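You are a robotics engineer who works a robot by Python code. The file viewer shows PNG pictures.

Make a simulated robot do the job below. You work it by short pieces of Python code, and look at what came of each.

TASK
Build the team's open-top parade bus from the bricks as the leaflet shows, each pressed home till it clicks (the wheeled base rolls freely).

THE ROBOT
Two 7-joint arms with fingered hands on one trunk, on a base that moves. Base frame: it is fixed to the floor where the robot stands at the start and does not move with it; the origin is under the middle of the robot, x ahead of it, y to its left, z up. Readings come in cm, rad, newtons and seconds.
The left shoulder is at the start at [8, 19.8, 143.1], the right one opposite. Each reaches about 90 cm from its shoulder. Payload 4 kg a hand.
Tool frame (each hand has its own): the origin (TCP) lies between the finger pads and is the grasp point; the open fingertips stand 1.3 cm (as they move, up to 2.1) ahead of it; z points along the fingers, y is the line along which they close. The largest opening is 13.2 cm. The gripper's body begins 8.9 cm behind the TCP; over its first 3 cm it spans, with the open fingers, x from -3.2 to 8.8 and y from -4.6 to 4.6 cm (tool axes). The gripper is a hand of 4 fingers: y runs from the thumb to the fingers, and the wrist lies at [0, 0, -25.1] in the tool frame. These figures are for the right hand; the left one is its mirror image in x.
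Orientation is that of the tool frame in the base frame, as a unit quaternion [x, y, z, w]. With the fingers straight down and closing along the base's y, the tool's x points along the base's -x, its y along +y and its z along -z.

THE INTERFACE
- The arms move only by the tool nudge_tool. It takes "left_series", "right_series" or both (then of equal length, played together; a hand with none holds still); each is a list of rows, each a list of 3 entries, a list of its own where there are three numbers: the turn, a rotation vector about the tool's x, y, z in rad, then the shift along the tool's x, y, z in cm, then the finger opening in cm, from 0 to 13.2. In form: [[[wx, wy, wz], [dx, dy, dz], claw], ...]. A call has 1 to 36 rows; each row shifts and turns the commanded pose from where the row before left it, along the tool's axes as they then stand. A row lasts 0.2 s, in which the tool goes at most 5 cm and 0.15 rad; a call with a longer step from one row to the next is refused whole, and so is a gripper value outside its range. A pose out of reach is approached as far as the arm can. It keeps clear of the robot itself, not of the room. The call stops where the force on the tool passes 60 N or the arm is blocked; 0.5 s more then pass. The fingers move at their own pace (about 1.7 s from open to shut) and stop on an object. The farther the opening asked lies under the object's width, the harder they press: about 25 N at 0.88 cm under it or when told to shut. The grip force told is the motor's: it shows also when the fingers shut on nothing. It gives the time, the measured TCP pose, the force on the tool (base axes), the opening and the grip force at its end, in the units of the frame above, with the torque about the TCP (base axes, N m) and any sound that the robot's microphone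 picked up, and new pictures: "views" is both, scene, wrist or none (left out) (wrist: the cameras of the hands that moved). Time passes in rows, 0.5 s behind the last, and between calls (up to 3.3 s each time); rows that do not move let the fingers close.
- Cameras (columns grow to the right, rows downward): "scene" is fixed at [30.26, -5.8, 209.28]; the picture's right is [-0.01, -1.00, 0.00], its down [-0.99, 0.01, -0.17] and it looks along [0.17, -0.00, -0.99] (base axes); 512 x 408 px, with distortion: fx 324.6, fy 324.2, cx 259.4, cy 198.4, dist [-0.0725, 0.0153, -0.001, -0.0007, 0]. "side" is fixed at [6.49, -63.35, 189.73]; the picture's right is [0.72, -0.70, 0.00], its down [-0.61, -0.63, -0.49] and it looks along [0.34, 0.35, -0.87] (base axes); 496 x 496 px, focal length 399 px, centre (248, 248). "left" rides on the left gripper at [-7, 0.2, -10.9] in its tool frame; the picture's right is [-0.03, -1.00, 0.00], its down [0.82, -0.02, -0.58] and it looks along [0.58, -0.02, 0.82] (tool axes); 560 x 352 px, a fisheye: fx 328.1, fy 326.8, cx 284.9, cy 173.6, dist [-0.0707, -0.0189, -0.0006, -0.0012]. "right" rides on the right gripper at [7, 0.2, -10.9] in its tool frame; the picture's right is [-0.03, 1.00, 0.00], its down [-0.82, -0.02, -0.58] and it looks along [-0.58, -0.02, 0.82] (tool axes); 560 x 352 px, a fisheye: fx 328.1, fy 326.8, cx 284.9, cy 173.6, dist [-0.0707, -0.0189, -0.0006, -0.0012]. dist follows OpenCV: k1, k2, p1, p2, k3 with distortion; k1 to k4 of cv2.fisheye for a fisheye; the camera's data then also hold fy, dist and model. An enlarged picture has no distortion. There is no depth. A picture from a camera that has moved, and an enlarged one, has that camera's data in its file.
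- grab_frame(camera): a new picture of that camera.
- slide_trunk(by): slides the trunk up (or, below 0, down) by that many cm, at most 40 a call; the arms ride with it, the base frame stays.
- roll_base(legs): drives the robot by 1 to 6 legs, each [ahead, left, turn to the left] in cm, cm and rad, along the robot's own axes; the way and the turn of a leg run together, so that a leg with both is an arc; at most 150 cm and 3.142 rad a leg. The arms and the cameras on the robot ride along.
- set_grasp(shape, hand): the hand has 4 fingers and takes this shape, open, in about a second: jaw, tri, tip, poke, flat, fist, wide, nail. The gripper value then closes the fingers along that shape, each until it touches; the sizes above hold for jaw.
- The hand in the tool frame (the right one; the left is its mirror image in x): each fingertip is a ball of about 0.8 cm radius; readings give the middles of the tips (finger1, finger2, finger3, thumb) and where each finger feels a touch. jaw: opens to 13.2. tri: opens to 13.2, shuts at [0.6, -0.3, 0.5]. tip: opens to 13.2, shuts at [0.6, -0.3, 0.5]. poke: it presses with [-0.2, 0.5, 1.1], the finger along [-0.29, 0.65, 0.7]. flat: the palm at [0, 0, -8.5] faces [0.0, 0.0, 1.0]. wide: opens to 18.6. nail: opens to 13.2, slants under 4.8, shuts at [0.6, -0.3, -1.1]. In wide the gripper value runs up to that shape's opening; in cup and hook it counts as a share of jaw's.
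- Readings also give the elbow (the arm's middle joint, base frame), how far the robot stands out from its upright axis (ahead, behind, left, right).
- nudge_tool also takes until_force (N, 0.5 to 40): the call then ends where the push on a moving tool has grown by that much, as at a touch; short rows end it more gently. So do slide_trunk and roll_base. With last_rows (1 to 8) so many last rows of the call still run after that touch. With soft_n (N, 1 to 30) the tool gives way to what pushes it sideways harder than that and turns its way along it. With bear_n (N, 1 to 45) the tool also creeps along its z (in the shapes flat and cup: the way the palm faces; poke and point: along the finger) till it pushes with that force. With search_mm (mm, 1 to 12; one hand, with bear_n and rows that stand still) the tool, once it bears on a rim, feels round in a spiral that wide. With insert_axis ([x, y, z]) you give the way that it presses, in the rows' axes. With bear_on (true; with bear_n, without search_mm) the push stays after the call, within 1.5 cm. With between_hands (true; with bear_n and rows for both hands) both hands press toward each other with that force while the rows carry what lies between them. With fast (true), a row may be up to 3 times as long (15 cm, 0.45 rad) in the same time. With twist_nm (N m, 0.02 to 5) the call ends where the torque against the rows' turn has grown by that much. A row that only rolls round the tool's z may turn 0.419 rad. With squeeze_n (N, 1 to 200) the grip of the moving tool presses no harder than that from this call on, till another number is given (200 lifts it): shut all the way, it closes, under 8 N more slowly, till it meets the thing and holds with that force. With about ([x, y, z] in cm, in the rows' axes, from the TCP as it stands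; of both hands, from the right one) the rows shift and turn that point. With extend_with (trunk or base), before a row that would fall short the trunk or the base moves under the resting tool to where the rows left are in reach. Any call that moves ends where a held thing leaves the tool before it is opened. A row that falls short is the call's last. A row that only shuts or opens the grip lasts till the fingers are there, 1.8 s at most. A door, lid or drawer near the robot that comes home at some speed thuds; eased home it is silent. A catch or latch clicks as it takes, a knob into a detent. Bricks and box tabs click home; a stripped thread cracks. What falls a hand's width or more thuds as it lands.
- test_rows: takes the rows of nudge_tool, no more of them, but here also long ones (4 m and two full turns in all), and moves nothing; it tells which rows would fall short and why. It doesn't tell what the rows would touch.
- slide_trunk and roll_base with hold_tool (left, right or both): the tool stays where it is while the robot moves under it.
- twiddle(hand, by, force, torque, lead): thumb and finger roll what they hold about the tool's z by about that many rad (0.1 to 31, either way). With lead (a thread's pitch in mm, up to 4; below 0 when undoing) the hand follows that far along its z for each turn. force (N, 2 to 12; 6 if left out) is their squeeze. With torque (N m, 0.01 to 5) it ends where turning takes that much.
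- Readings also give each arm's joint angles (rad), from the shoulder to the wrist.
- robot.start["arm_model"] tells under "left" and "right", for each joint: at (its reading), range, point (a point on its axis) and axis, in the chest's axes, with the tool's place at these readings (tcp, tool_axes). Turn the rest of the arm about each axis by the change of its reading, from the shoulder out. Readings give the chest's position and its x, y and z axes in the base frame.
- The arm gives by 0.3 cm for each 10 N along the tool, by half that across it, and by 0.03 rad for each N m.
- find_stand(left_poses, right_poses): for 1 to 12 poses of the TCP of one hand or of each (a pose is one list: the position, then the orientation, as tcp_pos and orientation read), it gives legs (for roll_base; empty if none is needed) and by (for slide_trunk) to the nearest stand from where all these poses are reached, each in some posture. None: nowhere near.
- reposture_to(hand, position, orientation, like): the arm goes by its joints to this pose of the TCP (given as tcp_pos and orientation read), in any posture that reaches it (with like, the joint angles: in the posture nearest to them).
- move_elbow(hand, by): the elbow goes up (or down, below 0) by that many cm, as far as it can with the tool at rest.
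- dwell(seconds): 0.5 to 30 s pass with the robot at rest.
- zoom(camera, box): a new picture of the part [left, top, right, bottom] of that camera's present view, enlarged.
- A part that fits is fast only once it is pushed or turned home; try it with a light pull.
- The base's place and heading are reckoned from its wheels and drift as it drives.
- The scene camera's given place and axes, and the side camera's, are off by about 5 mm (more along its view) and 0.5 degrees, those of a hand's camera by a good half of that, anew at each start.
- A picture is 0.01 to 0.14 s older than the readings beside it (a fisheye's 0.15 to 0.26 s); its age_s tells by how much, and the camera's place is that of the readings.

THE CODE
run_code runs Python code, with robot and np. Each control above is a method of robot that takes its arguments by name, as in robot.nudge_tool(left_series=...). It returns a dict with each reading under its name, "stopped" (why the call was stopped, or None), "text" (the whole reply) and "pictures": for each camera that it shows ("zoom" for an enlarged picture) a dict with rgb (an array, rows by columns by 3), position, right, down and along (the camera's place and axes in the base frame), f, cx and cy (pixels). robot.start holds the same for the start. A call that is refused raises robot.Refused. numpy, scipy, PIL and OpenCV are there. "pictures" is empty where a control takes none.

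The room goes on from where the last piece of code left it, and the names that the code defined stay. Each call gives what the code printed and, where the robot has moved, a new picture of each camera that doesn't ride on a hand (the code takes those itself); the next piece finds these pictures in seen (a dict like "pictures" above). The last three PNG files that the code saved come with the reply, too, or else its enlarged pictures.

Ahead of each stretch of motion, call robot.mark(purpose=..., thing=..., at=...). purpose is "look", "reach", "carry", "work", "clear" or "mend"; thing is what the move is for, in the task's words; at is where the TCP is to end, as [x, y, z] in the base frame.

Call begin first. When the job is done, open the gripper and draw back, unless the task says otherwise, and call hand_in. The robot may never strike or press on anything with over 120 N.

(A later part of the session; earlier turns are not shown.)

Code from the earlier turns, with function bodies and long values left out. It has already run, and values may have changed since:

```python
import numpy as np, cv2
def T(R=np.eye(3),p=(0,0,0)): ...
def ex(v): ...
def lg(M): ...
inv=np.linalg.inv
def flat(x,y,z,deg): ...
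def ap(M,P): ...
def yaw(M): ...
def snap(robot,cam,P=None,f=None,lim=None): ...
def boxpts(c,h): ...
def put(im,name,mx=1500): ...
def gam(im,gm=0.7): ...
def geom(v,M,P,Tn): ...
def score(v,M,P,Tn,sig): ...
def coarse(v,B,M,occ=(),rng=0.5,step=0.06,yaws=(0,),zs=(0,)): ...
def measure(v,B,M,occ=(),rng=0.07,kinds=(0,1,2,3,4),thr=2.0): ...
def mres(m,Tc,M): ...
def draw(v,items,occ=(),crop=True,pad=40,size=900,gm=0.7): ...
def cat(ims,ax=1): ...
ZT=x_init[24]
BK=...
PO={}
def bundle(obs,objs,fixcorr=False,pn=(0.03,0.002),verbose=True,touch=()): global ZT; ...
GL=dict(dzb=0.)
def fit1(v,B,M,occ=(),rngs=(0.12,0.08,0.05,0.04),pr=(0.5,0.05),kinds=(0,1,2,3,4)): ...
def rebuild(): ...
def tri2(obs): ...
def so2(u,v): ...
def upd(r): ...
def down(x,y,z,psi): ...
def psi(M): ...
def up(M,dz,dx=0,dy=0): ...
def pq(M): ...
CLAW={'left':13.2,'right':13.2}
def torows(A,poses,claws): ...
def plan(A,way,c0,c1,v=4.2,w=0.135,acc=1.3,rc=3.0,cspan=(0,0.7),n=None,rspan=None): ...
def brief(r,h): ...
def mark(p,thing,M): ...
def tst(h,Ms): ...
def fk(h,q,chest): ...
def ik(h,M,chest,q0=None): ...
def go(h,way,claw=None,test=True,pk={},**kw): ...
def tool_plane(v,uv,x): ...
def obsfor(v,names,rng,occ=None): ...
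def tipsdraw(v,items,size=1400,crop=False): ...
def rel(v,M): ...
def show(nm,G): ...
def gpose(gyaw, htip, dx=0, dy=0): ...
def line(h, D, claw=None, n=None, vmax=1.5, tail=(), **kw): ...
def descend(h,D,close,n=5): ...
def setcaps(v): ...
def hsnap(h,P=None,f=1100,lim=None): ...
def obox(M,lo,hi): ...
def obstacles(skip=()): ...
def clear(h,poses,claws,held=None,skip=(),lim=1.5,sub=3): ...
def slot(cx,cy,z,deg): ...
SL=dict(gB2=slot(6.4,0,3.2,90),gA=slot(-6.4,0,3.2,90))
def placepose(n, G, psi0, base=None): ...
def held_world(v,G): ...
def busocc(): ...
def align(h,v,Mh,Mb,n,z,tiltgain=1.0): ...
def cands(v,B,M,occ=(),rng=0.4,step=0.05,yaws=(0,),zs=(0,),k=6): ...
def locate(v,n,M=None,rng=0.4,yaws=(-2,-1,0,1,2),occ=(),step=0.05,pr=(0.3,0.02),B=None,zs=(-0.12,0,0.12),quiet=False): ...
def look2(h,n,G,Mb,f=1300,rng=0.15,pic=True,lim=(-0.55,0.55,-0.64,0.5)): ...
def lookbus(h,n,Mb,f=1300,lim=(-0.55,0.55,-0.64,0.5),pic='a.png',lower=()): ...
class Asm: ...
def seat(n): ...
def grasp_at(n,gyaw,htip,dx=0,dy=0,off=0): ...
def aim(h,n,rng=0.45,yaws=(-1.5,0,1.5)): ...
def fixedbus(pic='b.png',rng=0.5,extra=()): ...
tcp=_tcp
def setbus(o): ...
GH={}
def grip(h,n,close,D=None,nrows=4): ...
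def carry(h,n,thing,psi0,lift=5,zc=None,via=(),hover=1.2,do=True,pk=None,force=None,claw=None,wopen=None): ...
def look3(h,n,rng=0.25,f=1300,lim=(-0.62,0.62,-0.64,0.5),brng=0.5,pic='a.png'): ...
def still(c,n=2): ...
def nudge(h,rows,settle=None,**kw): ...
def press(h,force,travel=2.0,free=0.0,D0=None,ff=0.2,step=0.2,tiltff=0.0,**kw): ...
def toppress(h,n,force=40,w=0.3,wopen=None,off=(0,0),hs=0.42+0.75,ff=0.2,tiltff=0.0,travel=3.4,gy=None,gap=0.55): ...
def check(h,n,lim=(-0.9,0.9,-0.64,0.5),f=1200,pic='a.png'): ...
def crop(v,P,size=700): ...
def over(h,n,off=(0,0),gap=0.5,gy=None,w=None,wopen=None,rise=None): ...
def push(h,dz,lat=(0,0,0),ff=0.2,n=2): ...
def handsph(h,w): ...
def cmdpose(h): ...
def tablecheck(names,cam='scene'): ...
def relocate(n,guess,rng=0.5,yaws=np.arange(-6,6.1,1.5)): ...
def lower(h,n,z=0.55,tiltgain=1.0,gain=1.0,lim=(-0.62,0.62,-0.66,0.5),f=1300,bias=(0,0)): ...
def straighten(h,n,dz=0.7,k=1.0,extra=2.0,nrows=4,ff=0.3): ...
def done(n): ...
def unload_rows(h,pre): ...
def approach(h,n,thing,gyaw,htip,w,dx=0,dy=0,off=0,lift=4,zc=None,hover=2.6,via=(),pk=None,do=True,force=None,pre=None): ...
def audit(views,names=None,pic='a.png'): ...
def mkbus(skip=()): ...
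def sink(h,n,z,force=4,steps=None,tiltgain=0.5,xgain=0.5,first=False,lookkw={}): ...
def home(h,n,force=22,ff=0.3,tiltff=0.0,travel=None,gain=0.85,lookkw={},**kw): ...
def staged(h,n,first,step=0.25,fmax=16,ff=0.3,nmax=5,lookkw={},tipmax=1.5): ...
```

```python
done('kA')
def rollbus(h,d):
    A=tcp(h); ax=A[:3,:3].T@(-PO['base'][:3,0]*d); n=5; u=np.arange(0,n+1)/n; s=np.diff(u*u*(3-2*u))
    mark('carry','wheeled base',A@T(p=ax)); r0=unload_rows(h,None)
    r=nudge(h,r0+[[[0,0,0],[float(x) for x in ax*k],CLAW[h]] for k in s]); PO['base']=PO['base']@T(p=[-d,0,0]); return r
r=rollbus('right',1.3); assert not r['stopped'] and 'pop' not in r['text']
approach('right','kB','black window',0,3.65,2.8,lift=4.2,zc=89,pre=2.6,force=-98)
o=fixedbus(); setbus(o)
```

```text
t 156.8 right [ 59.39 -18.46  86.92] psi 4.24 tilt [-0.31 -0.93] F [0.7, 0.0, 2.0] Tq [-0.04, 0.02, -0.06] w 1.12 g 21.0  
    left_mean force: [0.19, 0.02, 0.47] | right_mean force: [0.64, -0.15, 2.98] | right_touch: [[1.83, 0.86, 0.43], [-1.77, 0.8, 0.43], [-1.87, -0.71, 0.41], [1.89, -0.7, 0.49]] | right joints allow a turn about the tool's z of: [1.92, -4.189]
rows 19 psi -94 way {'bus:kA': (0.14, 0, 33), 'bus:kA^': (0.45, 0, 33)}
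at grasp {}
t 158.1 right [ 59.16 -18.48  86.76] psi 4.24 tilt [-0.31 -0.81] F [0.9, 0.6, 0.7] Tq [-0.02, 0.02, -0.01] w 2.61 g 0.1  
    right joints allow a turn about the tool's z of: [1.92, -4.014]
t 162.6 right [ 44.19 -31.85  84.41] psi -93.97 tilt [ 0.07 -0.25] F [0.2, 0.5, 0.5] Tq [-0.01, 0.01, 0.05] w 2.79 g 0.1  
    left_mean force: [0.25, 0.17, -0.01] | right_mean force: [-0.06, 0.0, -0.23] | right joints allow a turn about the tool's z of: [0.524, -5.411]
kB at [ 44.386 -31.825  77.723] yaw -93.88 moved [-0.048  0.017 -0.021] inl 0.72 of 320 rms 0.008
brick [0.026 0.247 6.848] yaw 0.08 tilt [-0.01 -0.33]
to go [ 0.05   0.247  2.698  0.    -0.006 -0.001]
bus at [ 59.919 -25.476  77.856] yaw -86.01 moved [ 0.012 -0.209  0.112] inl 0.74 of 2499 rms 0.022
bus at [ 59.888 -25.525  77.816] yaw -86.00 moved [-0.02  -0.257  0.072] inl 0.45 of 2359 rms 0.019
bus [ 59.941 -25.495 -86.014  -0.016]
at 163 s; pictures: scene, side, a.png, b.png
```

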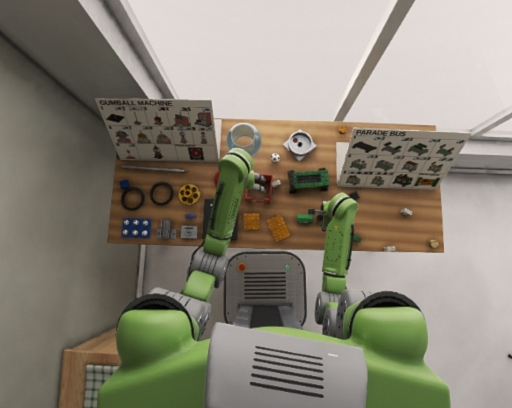

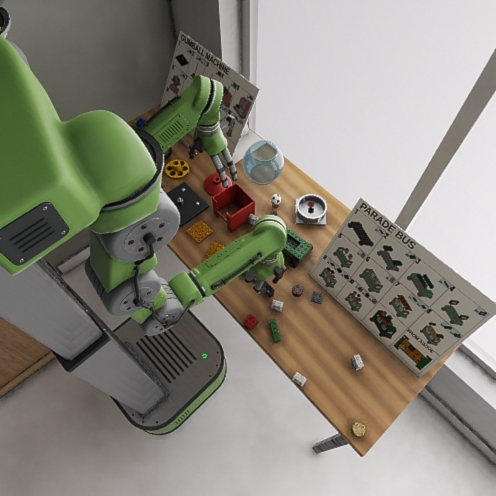

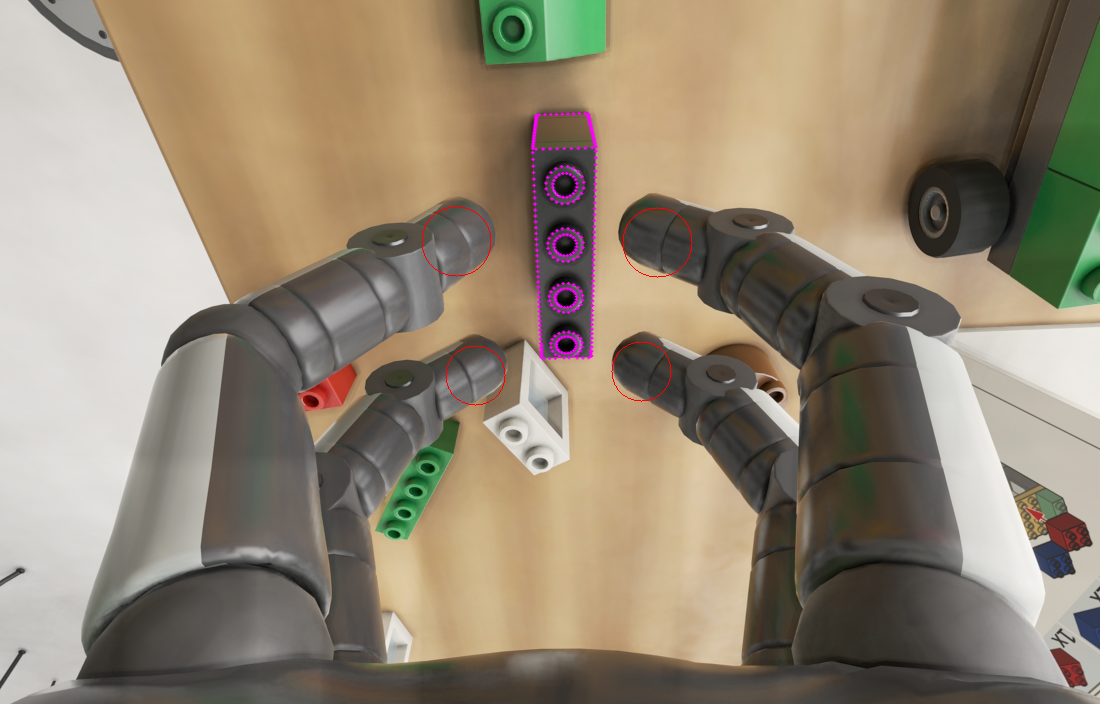

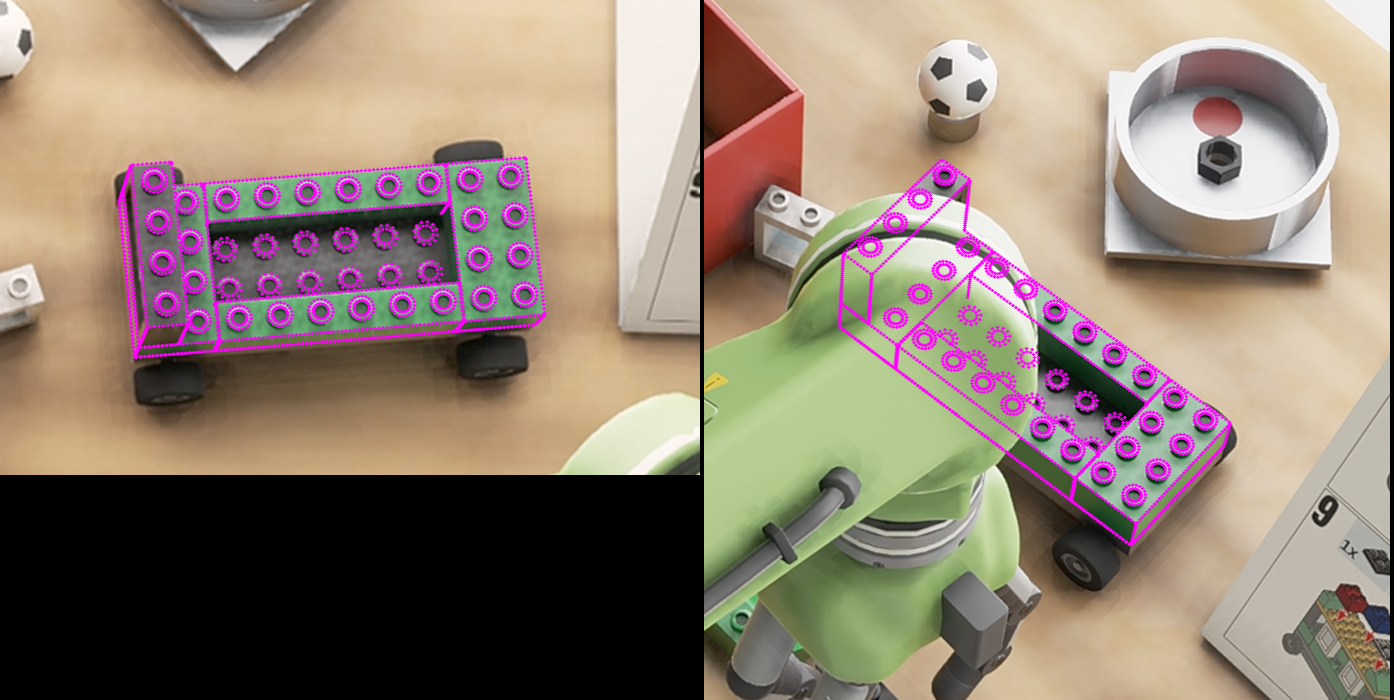

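```python
v=grip('right','kB',0.4); assert 3.95<GH['kB'][2,3]<4.3
GL['w']=1.5
carry('right','kB','black window',4,lift=7.5,zc=90,hover=1.2,pk=dict(rspan=(0.15,0.78)));
```

```text
t 165.3 right [ 44.57 -31.8   81.75] psi -93.97 tilt [ 0.22 -0.74] F [-1.1, 0.0, -0.2] Tq [-0.01, 0.01, 0.01] w 1.14 g 22.4  
    left_mean force: [-0.19, -0.08, -0.15] | right_mean force: [-0.07, -0.06, 0.1] | right_touch: [[1.75, 0.96, 0.56], [-1.84, 0.98, 0.38], [-1.74, -0.67, 0.41], [1.86, -0.76, 0.47]] | right joints allow a turn about the tool's z of: [0.524, -5.411]
[[1.83, 1.27, 0.51], [-1.88, 1.43, 0.47], [-1.8, -1.24, 0.44], [1.9, -1.19, 0.5]]
kB at [ 44.439 -31.748  77.818] yaw -93.42 moved [ 0.063 -0.037  0.199] inl 0.71 of 283 rms 0.008
held [-0.035  0.065  3.951] yaw 0.58 tilt [-0.66 -0.29]
rows 19 psi 3 way {'bus:gB2^': (0.78, 17, 62), 'leaflet': (1.24, 17, 5)}
at seat {'leaflet': (0.6, 1, 5)}
t 169.7 right [ 60.32 -32.92  88.14] psi 3.09 tilt [-0.8  -0.02] F [-0.2, -0.7, 0.4] Tq [0.0, 0.01, -0.01] w 1.15 g 21.5  
    left_mean force: [0.34, -0.26, -0.21] | right_mean force: [0.32, 0.01, -0.08] | right_touch: [[1.81, 0.92, 0.48], [-1.75, 0.91, 0.4], [-1.81, -0.7, 0.4], [1.89, -0.72, 0.5]] | right joints allow a turn about the tool's z of: [2.269, -3.665]
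[[1.83, 1.27, 0.51], [-1.88, 1.43, 0.47], [-1.8, -1.24, 0.44], [1.9, -1.19, 0.5]]
kB at [ 60.23  -32.87   84.289] yaw 3.62 moved [ 0.003  0.02  -0.002] inl 0.71 of 283 rms 0.008
bus at [ 59.775 -25.526  77.817] yaw -85.71 moved [-0.167 -0.031  0.073] inl 0.67 of 757 rms 0.009
held [-0.039  0.084  3.954] yaw 0.38 tilt [-0.38 -0.18]
>>> in slot frame [-0.048 -0.148  1.364] [ 0.39  0.19 -0.66]  bus tilt [0.41 0.09]
at 170 s; pictures: scene, side, a.png
```

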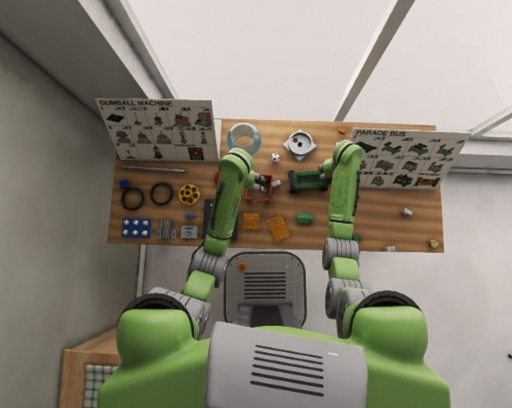

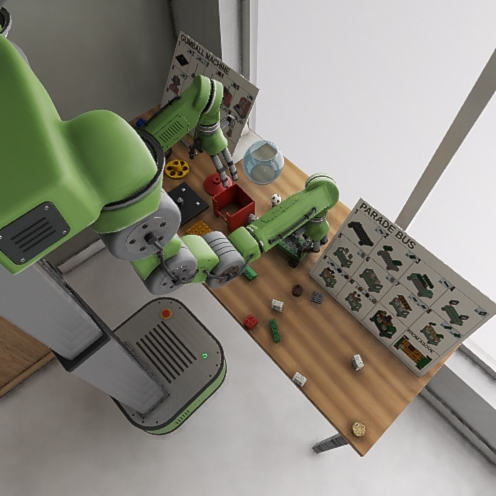

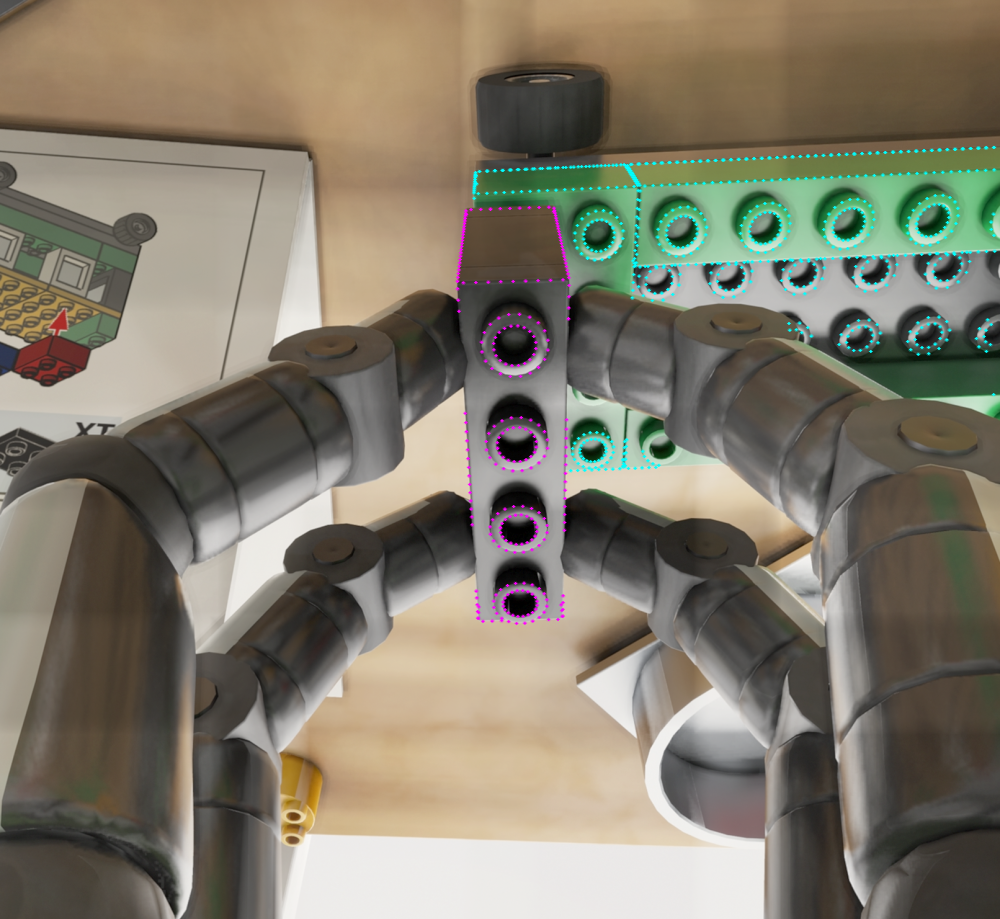

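```python
LK=dict(lim=(-0.85,0.85,-0.64,0.5))
lower('right','kB',z=0.56,gain=0.85,tiltgain=0.7,**LK)
E=GL['E']
if np.hypot(*E[:2])<0.13 and abs(np.degrees(E[5]))<0.8: home('right','kB',14,ff=0.3,lookkw=LK)
```

```text
move [-0.035  0.135  0.805  0.005 -0.002 -0.01 ]
t 171.1 right [ 60.29 -32.66  87.35] psi 3.78 tilt [-0.81  0.09] F [0.5, 0.6, -0.2] Tq [-0.02, -0.01, 0.02] w 1.15 g 21.4  
    left_mean force: [0.17, -0.05, 0.05] | right_mean force: [-0.09, 0.13, 0.21] | right_touch: [[1.82, 0.91, 0.5], [-1.8, 0.93, 0.35], [-1.8, -0.67, 0.43], [1.88, -0.68, 0.42]] | right joints allow a turn about the tool's z of: [2.269, -3.84]
kB at [ 60.28  -32.408  83.405] yaw 4.06 moved [-0.039 -0.001  0.03 ] inl 0.70 of 283 rms 0.009
bus at [ 59.768 -25.358  77.678] yaw -85.78 moved [-0.174  0.137 -0.066] inl 0.67 of 1091 rms 0.009
held [0.001 0.086 3.924] yaw 0.32 tilt [-0.34  0.13]
>>> in slot frame [0.021 0.138 0.617] [ 0.4   0.49 -0.16]  bus tilt [0.29 0.07]
at 171 s; pictures: scene, side, a.png
```

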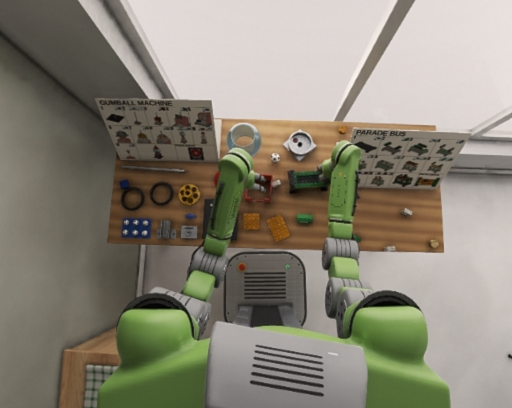

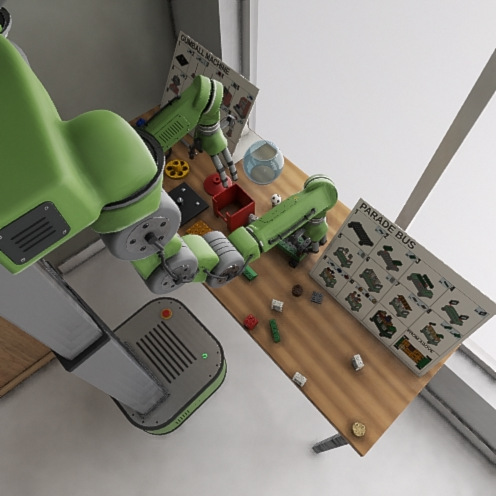

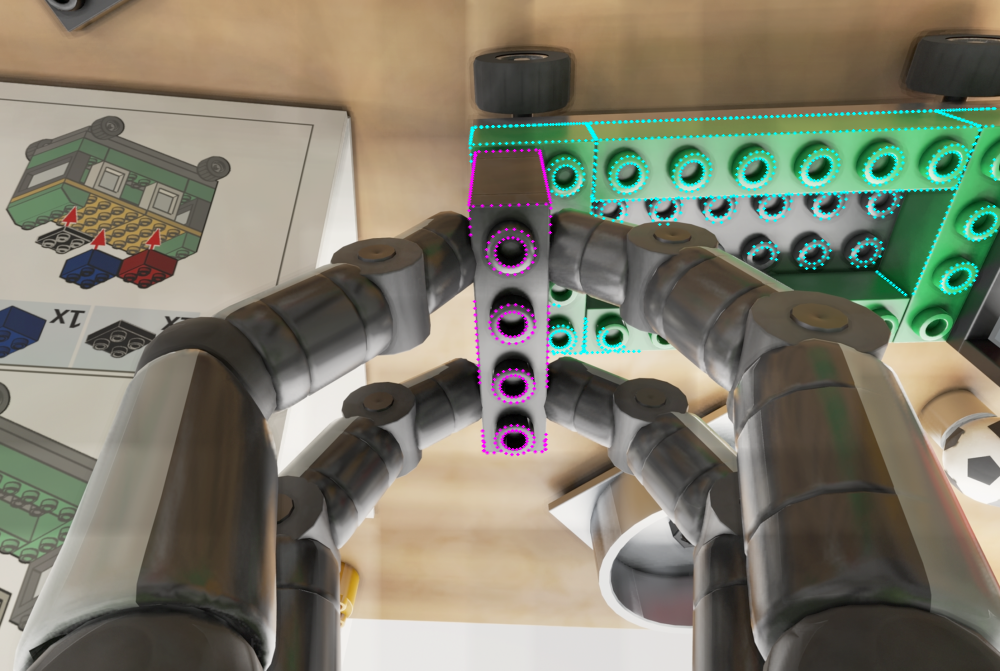

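```python
lower('right','kB',z=0.52,gain=0.8,tiltgain=0.5,**LK)
E=GL['E']
if np.hypot(*E[:2])<0.09 and abs(np.degrees(E[5]))<0.8: home('right','kB',14,ff=0.3,gain=0.5,lookkw=LK)
```

```text
move [ 0.032 -0.098  0.095  0.003 -0.004 -0.002]
t 171.8 right [ 60.29 -32.71  87.35] psi 3.78 tilt [-0.33 -0.47] F [0.6, 0.7, -0.2] Tq [0.01, 0.03, 0.01] w 1.15 g 21.8  
    left_mean force: [-0.28, -0.29, 0.16] | right_mean force: [0.15, -0.33, -0.27] | right_touch: [[1.84, 0.88, 0.5], [-1.78, 0.99, 0.45], [-1.75, -0.69, 0.37], [1.88, -0.74, 0.45]] | right joints allow a turn about the tool's z of: [2.269, -3.84]
kB at [ 60.422 -32.588  83.377] yaw 4.01 moved [ 0.009  0.006 -0.008] inl 0.72 of 283 rms 0.008
bus at [ 59.848 -25.433  77.829] yaw -85.80 moved [-0.094  0.061  0.086] inl 0.67 of 1070 rms 0.009
held [-0.009  0.092  3.932] yaw 0.32 tilt [-0.25  0.07]
>>> in slot frame [0.068 0.031 0.438] [-0.01  0.   -0.19]  bus tilt [0.19 0.08]
t 174.1 right [ 59.81 -32.88  85.67] psi 4.13 tilt [-0.21 -0.47] F [0.9, -0.4, 0.0] Tq [0.0, -0.01, -0.02] w 0.75 g 9.6  
    right_touch: [[1.97, 0.08, 0.53], [-1.94, 0.15, 0.15], [-1.79, -0.1, 0.24], [1.86, -0.17, 0.35]] | right joints allow a turn about the tool's z of: [2.269, -3.84]
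[[1.79, 0.69, 0.39], [-1.78, 0.67, 0.19], [-1.78, -0.63, 0.31], [1.92, -0.69, 0.26]]
kB at [ 59.503 -32.651  81.985] yaw 4.49 moved [-0.448  0.01   0.252] inl 0.26 of 245 rms 0.013
bus at [ 59.391 -25.13   77.663] yaw -86.27 moved [-0.55   0.364 -0.081] inl 0.21 of 790 rms 0.013
held [0.436 0.135 3.677] yaw 0.36 tilt [1.96 1.01]
>>> in slot frame [-0.387 -0.296 -0.771] [1.99 0.52 0.74]  bus tilt [-0.12  0.21]
no click
at 174 s; pictures: scene, side, a.png
```

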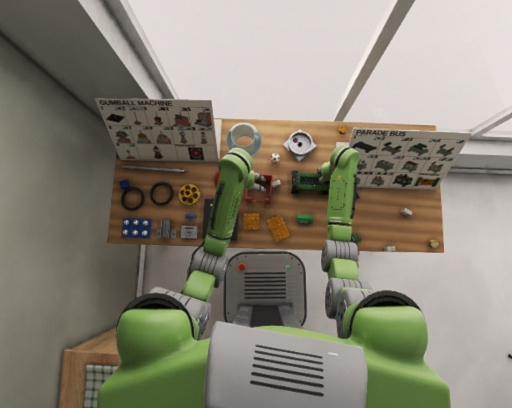

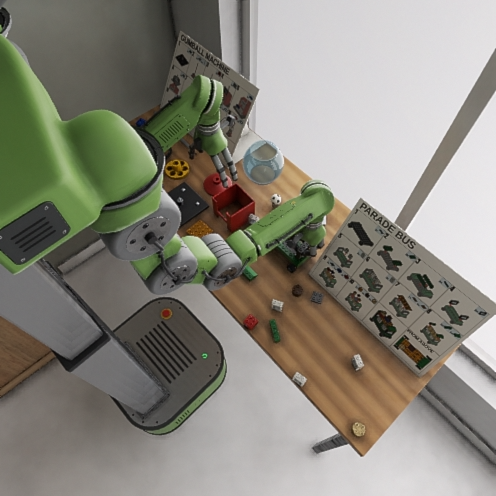

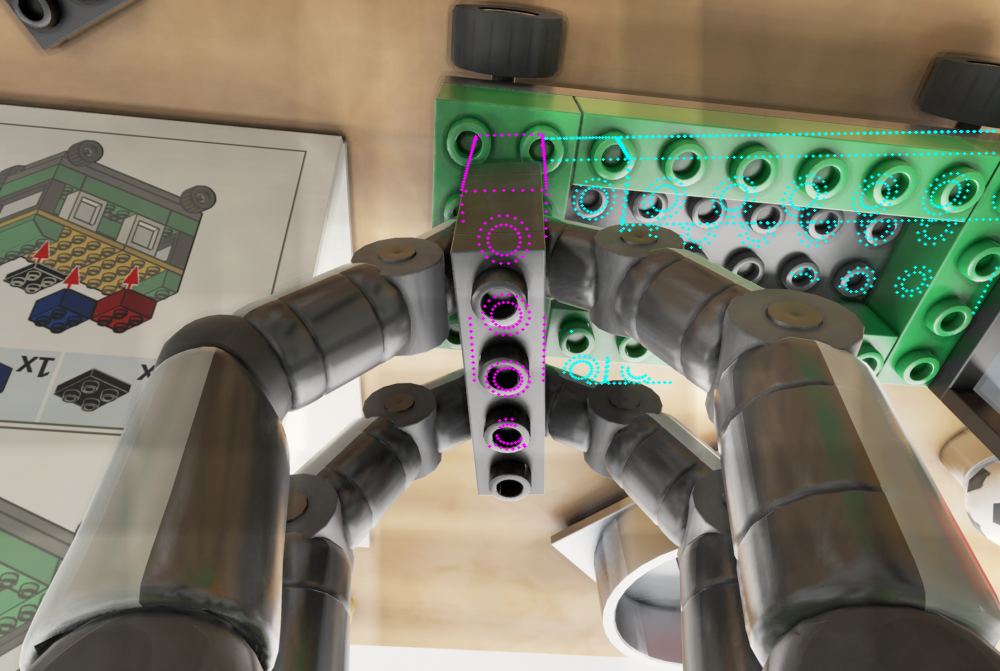

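```python
v=hsnap('right',f=1200,lim=(-0.95,0.95,-0.66,0.55))
G0=T(p=[0,0,-1.2])@GH['kB']; G0[:3,3]=[-0.05,0,2.6]
Mh,m=locate(v,'kB',held_world(v,G0),rng=0.5,zs=(-.6,-.4,-.2,0,.2,.4),yaws=(-2,0,2),pr=(0.4,0.1),step=0.07); show('held',rel(v,Mh))
vs=snap(robot,'scene',ap(PO['base'],boxpts([0,0,6],[13,8,6.5])))
Mb,m=locate(vs,'bus',PO['base']@flat(0.9,-0.7,0,-7),rng=0.9,yaws=np.arange(-4,4.1,1),zs=(0,),pr=(0.1,0.002),step=0.08)
Mb2,m=locate(v,'bus',flat(Mb[0,3],Mb[1,3],ZT,yaw(Mb)),occ=[(BK['kB'],Mh)],rng=0.5,yaws=(-1,0,1))
print(lg(inv(Mb2@SL['kB'])@Mh))
put(draw(v,[(BK['kB'],Mh),(BK['bus'],Mb2)],crop=False,size=1400),'a.png'); put(draw(vs,[(BK['bus'],Mb)],crop=False,size=900),'b.png')
vl=snap(robot,'left',f=1200,lim=(0.3,1.15,-0.68,0.1)); vd=snap(robot,'side',ap(PO['base'],boxpts([3,0,6],[9,7,6.5]))); put(cat([gam(vl.img),vd.img]),'c.png')
```

```text
kB at [ 59.643 -32.72   83.457] yaw 5.47 moved [-0.348  0.036  0.392] inl 0.70 of 323 rms 0.009
held [0.292 0.063 2.206] yaw 1.33 tilt [1.86 5.14]
bus at [ 59.099 -26.707  77.767] yaw -92.92 moved [-0.206 -0.266  0.024] inl 0.60 of 2508 rms 0.024
bus at [ 59.043 -26.707  77.761] yaw -92.69 moved [-0.056 -0.     0.017] inl 0.67 of 1105 rms 0.009
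[0.918 1.221 0.57  0.031 0.092 0.141]
at 174 s; pictures: a.png, b.png, c.png
```

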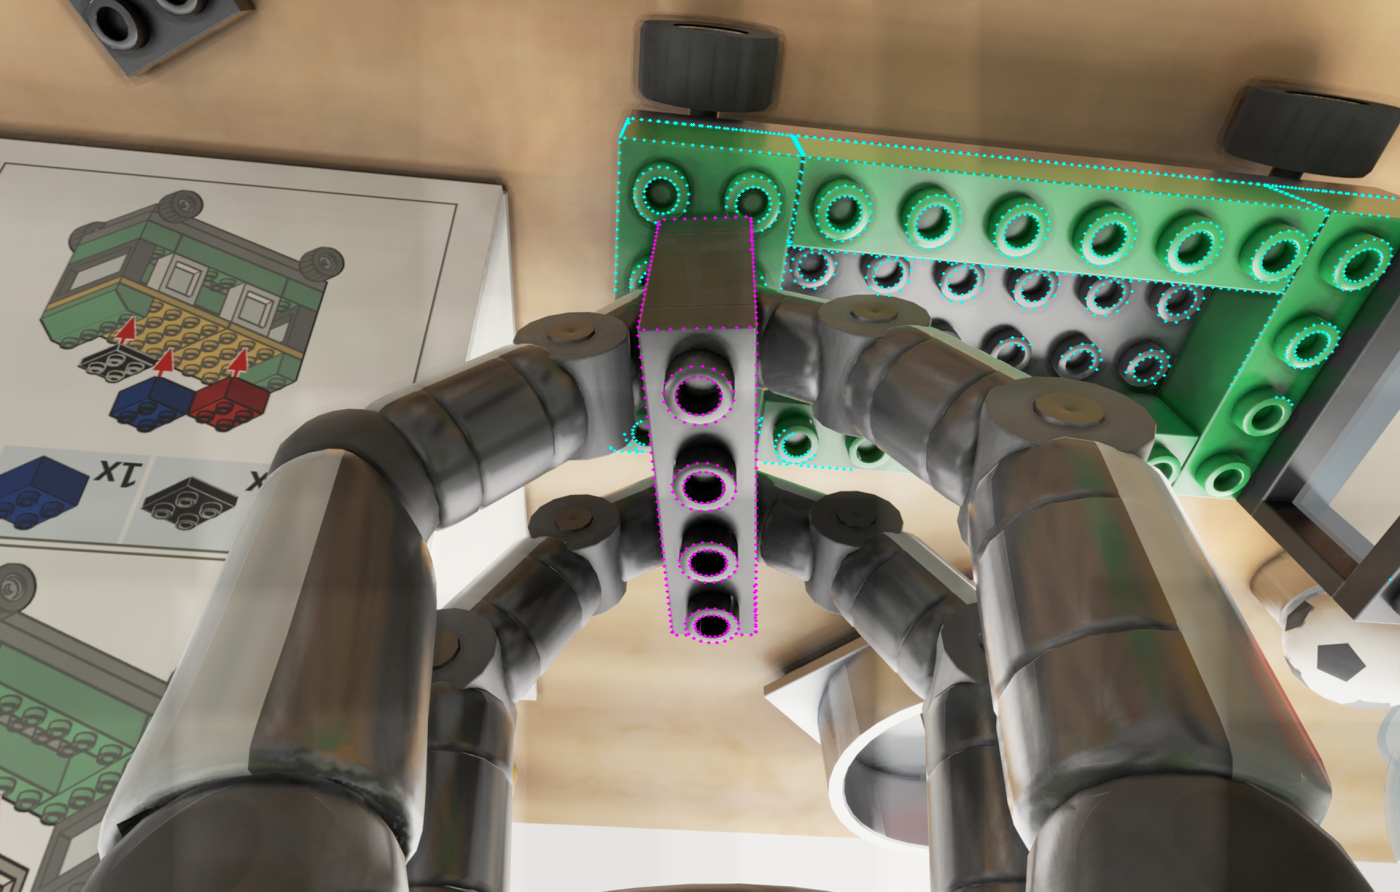

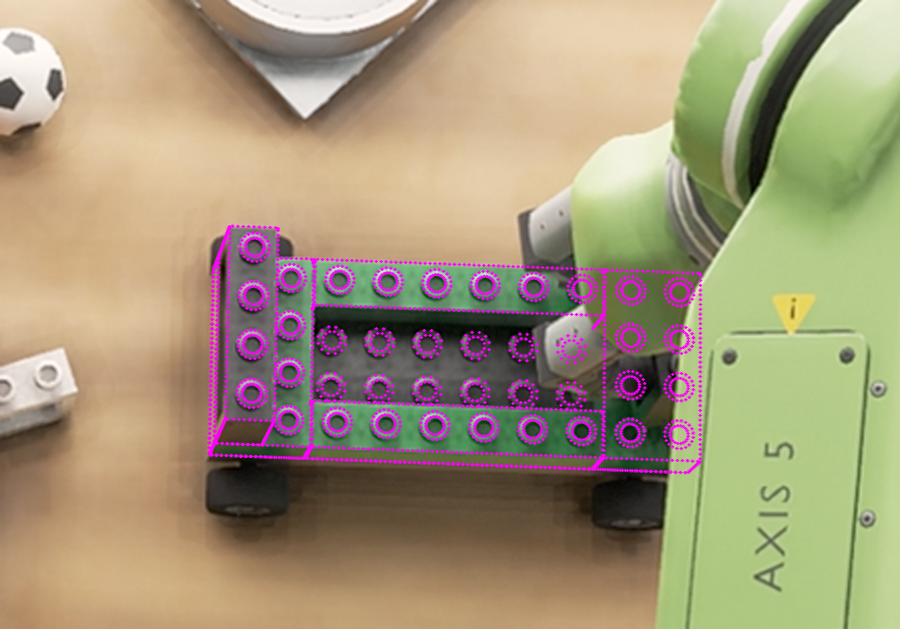

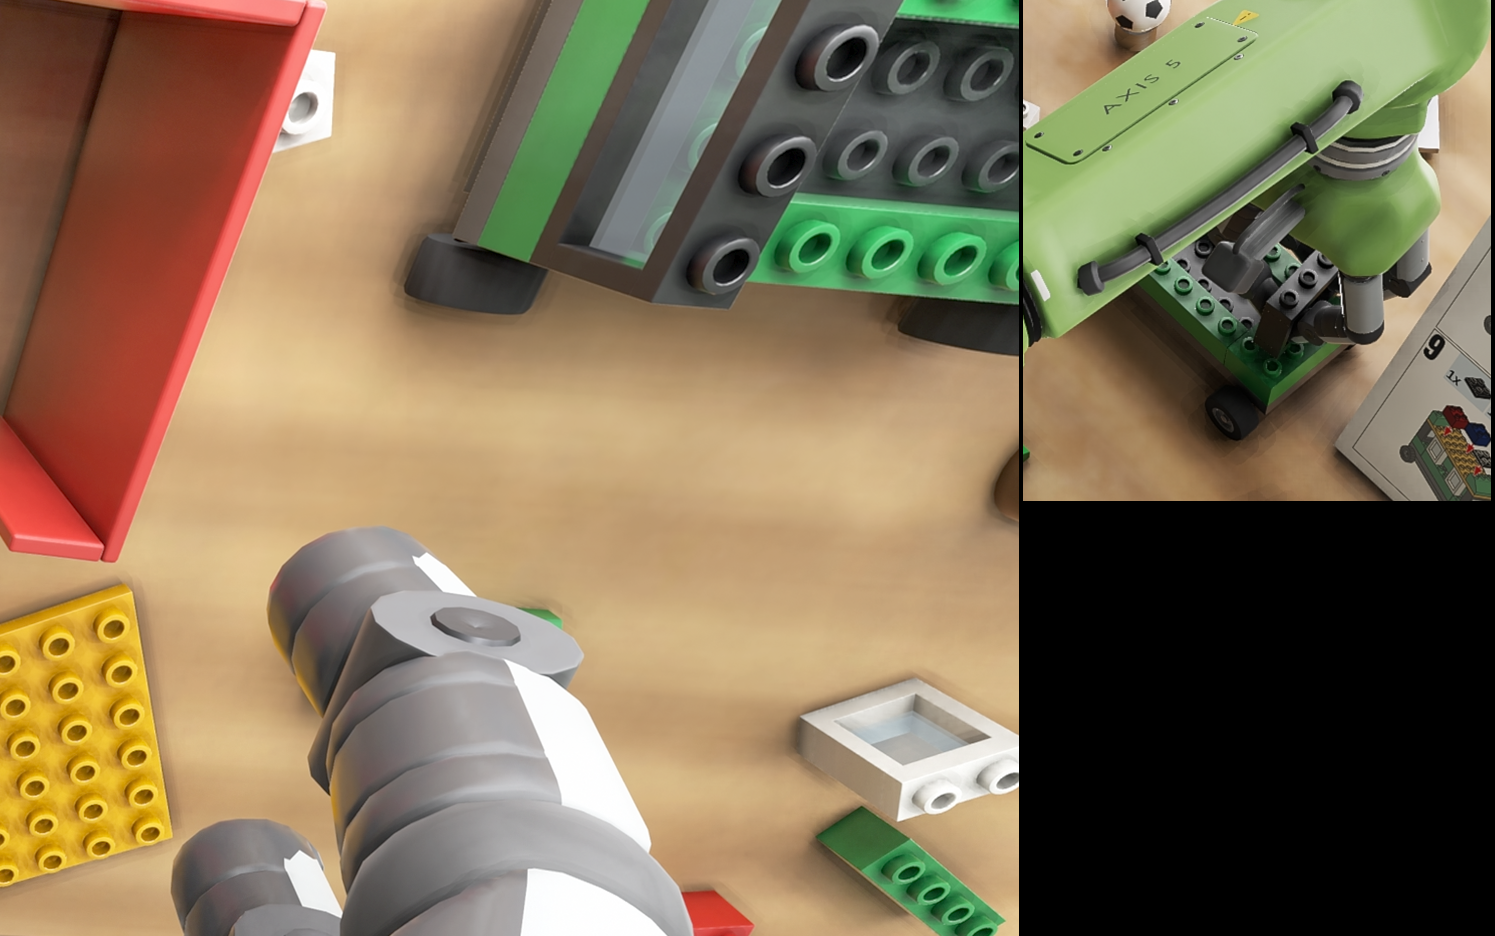

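```python
GH['kB']=rel(v,Mh); PO['base']=flat(Mb2[0,3],Mb2[1,3],ZT,yaw(Mb2)); GL['look']=(v,Mh,Mb2)
D=align('right',v,Mh,Mb2,'kB',0.95); d=lg(D); print(d); A=tcp('right')
print(clear('right',[A@D,up(A@D,-0.95)],[0.4,2.8],skip=('kB',)))
mark('mend','black window',up(A@D,-0.95))
ps=[T(p=[0,0,-0.3]),T(p=[0,0,-0.6])]+[T(p=[0,0,-0.6*(1-u)])@ex(d*u) for u in(0.15,0.5,0.85,1)]
r=nudge('right',torows(np.eye(4),ps,[CLAW['right']]*6))
look3('right','kB',lim=(-0.9,0.9,-0.66,0.55));
```

```text
[ 1.257 -1.036 -0.404  0.042 -0.088  0.14 ]
{'bus:gB2^': (0.07, 1, 33), 'bus:lB^': (0.29, 1, 33), 'bus:gB2': (0.49, 1, 33), 'bus:lB': (0.52, 1, 33), 'bus:lA^': (0.61, 1, 11), 'bus:lA': (0.89, 1, 11), 'leaflet': (1.05, 1, 1)}
t 176.3 right [ 58.62 -33.93  86.07] psi -4.17 tilt [ 1.65 -5.22] F [-0.3, -0.5, 0.5] Tq [0.0, -0.01, 0.03] w 0.74 g 8.7  
    left_mean force: [0.01, -0.04, -0.1] | right_mean force: [-0.27, 0.37, 0.08] | right_touch: [[1.99, 0.19, 0.7], [-1.74, 0.13, 0.18], [-1.84, -0.08, 0.25], [1.88, -0.14, 0.42]] | right joints allow a turn about the tool's z of: [2.094, -4.014]
kB at [ 58.462 -33.779  83.704] yaw -4.29 moved [ 0.044 -0.005 -0.109] inl 0.72 of 318 rms 0.008
bus at [ 58.9   -26.557  77.795] yaw -92.49 moved [-0.144  0.15   0.051] inl 0.64 of 931 rms 0.010
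held [0.258 0.064 2.319] yaw -0.07 tilt [1.79 4.42]
>>> in slot frame [-0.092 -0.033  0.791] [ 0.26 -0.48 -1.79]  bus tilt [0.3  0.01]
at 176 s; pictures: scene, side, a.png
```

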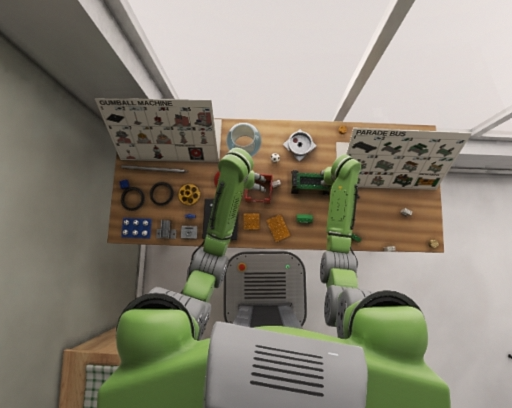

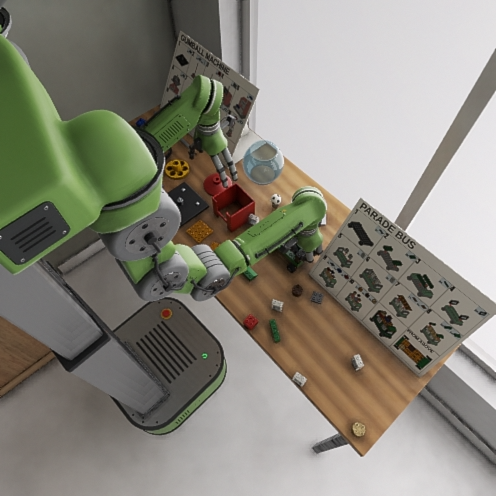

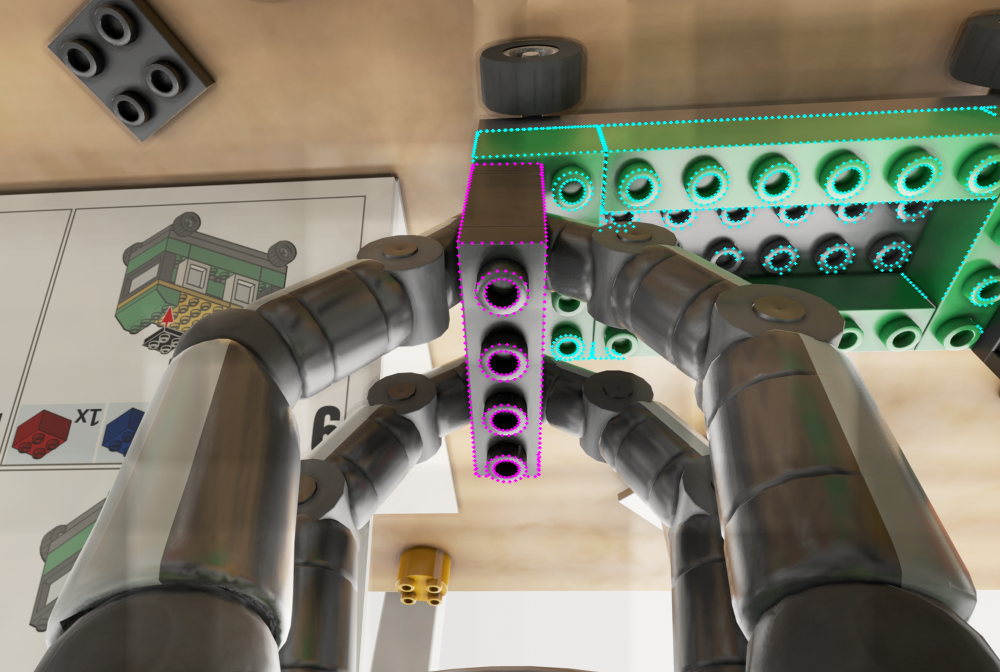

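```python
LK=dict(lim=(-0.9,0.9,-0.66,0.55))
lower('right','kB',z=0.56,gain=0.9,tiltgain=0.6,**LK);
```

```text
move [-0.074  0.048  0.238  0.001  0.004 -0.028]
t 177.4 right [ 58.71 -33.9   85.92] psi -2.78 tilt [ 1.94 -5.21] F [0.0, -0.4, -0.8] Tq [-0.02, 0.01, 0.01] w 0.66 g 7.7  
    left_mean force: [0.0, -0.01, 0.06] | right_mean force: [0.3, -0.05, -0.01] | right_touch: [[2.03, 0.31, 0.68], [-1.79, 0.12, 0.22], [-1.85, -0.16, 0.28], [1.87, -0.1, 0.31]] | right joints allow a turn about the tool's z of: [2.094, -3.84]
kB at [ 58.676 -33.765  83.521] yaw -2.90 moved [ 0.017 -0.01   0.028] inl 0.73 of 317 rms 0.008
bus at [ 58.991 -26.583  77.785] yaw -92.62 moved [-0.053  0.123  0.041] inl 0.65 of 907 rms 0.010
held [0.238 0.054 2.293] yaw -0.13 tilt [1.59 3.61]
>>> in slot frame [0.045 0.001 0.603] [-0.41 -1.24 -0.28]  bus tilt [ 0.31 -0.11]
at 177 s; pictures: scene, side, a.png
```

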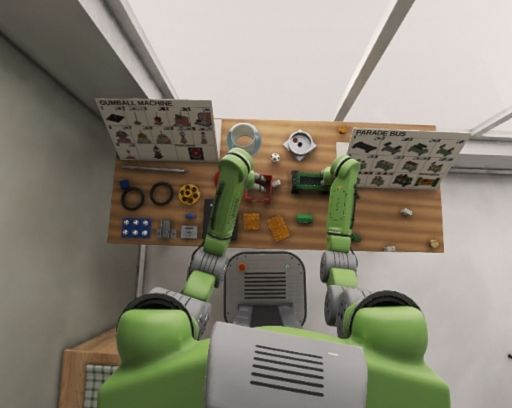

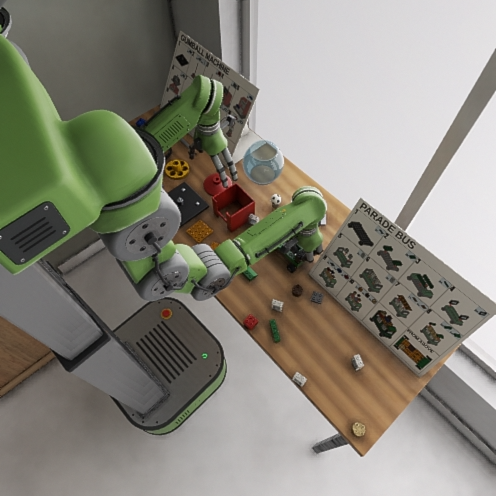

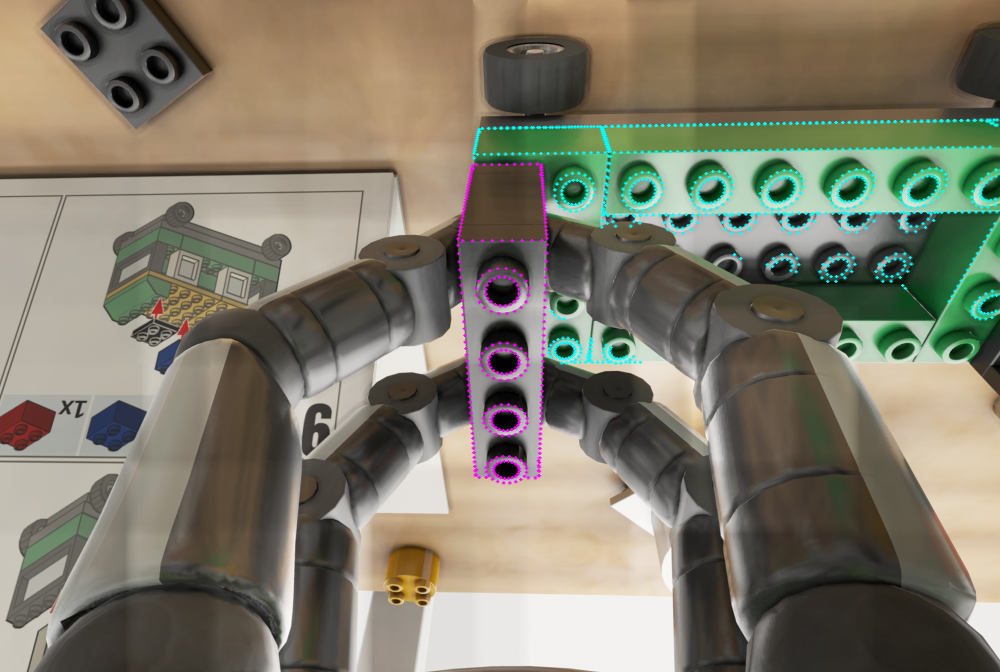

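```python
staged('right','kB',0.65,lookkw=LK,ff=0.25,fmax=15)
```

```text
t 178.5 right [ 58.83 -33.74  85.52] psi -2.65 tilt [ 2.17 -5.33] F [-0.3, -0.1, 5.3] Tq [-0.01, 0.07, 0.03] w 0.77 g 11.1  
    right_touch: [[2.1, 0.35, 0.78], [-1.83, 0.11, 0.26], [-1.78, -0.08, 0.44], [1.93, -0.21, 0.44]] | right joints allow a turn about the tool's z of: [2.094, -3.84]
kB at [ 58.599 -33.951  83.082] yaw -2.66 moved [-0.031 -0.061  0.05 ] inl 0.73 of 315 rms 0.008
bus at [ 58.932 -26.768  77.633] yaw -92.60 moved [-0.111 -0.061 -0.11 ] inl 0.64 of 881 rms 0.010
held [ 0.261 -0.01   2.243] yaw 0.15 tilt [-0.12  4.43]
>>> in slot frame [ 0.011 -0.008  0.305] [-2.16 -0.59 -0.07]  bus tilt [ 0.19 -0.18]
t 179.2 right [ 58.78 -33.7   85.38] psi -2.77 tilt [ 2.17 -5.33] F [-2.2, 0.1, 8.6] Tq [0.0, 0.07, 0.01] w 0.69 g 9.5  
    right_touch: [[2.03, 0.2, 0.69], [-1.79, 0.14, 0.06], [-1.75, -0.14, 0.22], [1.9, -0.33, 0.53]] | right joints allow a turn about the tool's z of: [2.094, -3.84]
kB at [ 58.711 -33.735  83.2  ] yaw -2.67 moved [0.013 0.019 0.026] inl 0.73 of 316 rms 0.008
bus at [ 59.054 -26.538  77.812] yaw -92.56 moved [0.01  0.168 0.069] inl 0.65 of 866 rms 0.009
held [0.247 0.009 2.218] yaw 0.09 tilt [0.83 3.71]
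>>> in slot frame [ 0.013 -0.007  0.264] [-1.21 -1.33 -0.13]  bus tilt [ 0.35 -0.02]
t 179.9 right [ 58.69 -33.71  85.14] psi -2.77 tilt [ 2.16 -5.44] F [-0.2, 0.1, 10.0] Tq [0.0, 0.02, 0.02] w 0.79 g 10.5  
    right_touch: [[2.05, 0.27, 0.74], [-1.75, 0.05, 0.11], [-1.8, -0.25, 0.26], [1.94, -0.23, 0.39]] | right joints allow a turn about the tool's z of: [2.094, -3.84]
kB at [ 58.574 -33.9    83.122] yaw -2.70 moved [ 0.001 -0.018  0.039] inl 0.73 of 317 rms 0.008
bus at [ 58.93  -26.707  77.831] yaw -92.65 moved [-0.114  0.     0.088] inl 0.63 of 831 rms 0.010
held [ 0.241 -0.01   2.18 ] yaw 0.10 tilt [0.91 3.05]
>>> in slot frame [-0.    -0.008  0.163] [-1.18 -2.12 -0.08]  bus tilt [ 0.24 -0.07]
t 180.6 right [ 58.69 -33.74  85.12] psi -2.64 tilt [ 2.28 -5.67] F [0.8, 0.0, 13.5] Tq [0.03, 0.11, -0.01] w 0.75 g 10.6  
    right_touch: [[2.05, 0.18, 0.85], [-1.74, 0.09, 0.1], [-1.85, -0.27, 0.34], [1.91, -0.22, 0.45]] | right joints allow a turn about the tool's z of: [2.094, -3.84]
kB at [ 58.575 -33.923  83.117] yaw -2.75 moved [0.009 0.005 0.017] inl 0.73 of 318 rms 0.008
bus at [ 58.927 -26.729  77.839] yaw -92.72 moved [-0.116 -0.022  0.096] inl 0.64 of 822 rms 0.010
held [ 0.23  -0.006  2.163] yaw 0.07 tilt [1.53 3.09]
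>>> in slot frame [ 0.005 -0.007  0.152] [-0.58 -2.19 -0.05]  bus tilt [ 0.18 -0.05]
t 181.3 right [ 58.7  -33.77  85.15] psi -2.65 tilt [ 2.17 -5.56] F [0.5, 0.0, 17.1] Tq [0.05, 0.22, -0.02] w 0.79 g 11.1  
    right_touch: [[2.13, 0.14, 0.77], [-1.77, 0.03, 0.04], [-1.79, -0.18, 0.24], [2.04, -0.42, 0.51]] | right joints allow a turn about the tool's z of: [2.094, -3.84]
kB at [ 58.606 -33.842  82.886] yaw -2.38 moved [-0.071  0.073  0.071] inl 0.66 of 333 rms 0.009
bus at [ 58.956 -26.537  77.939] yaw -92.71 moved [-0.087  0.17   0.196] inl 0.53 of 782 rms 0.010
held [0.297 0.061 2.083] yaw 0.69 tilt [4.48 5.61]
>>> in slot frame [-0.008  0.004 -0.004] [0.9  0.3  0.32]  bus tilt [-0.04  1.34]
no click
at 182 s; pictures: scene, side, a.png
```

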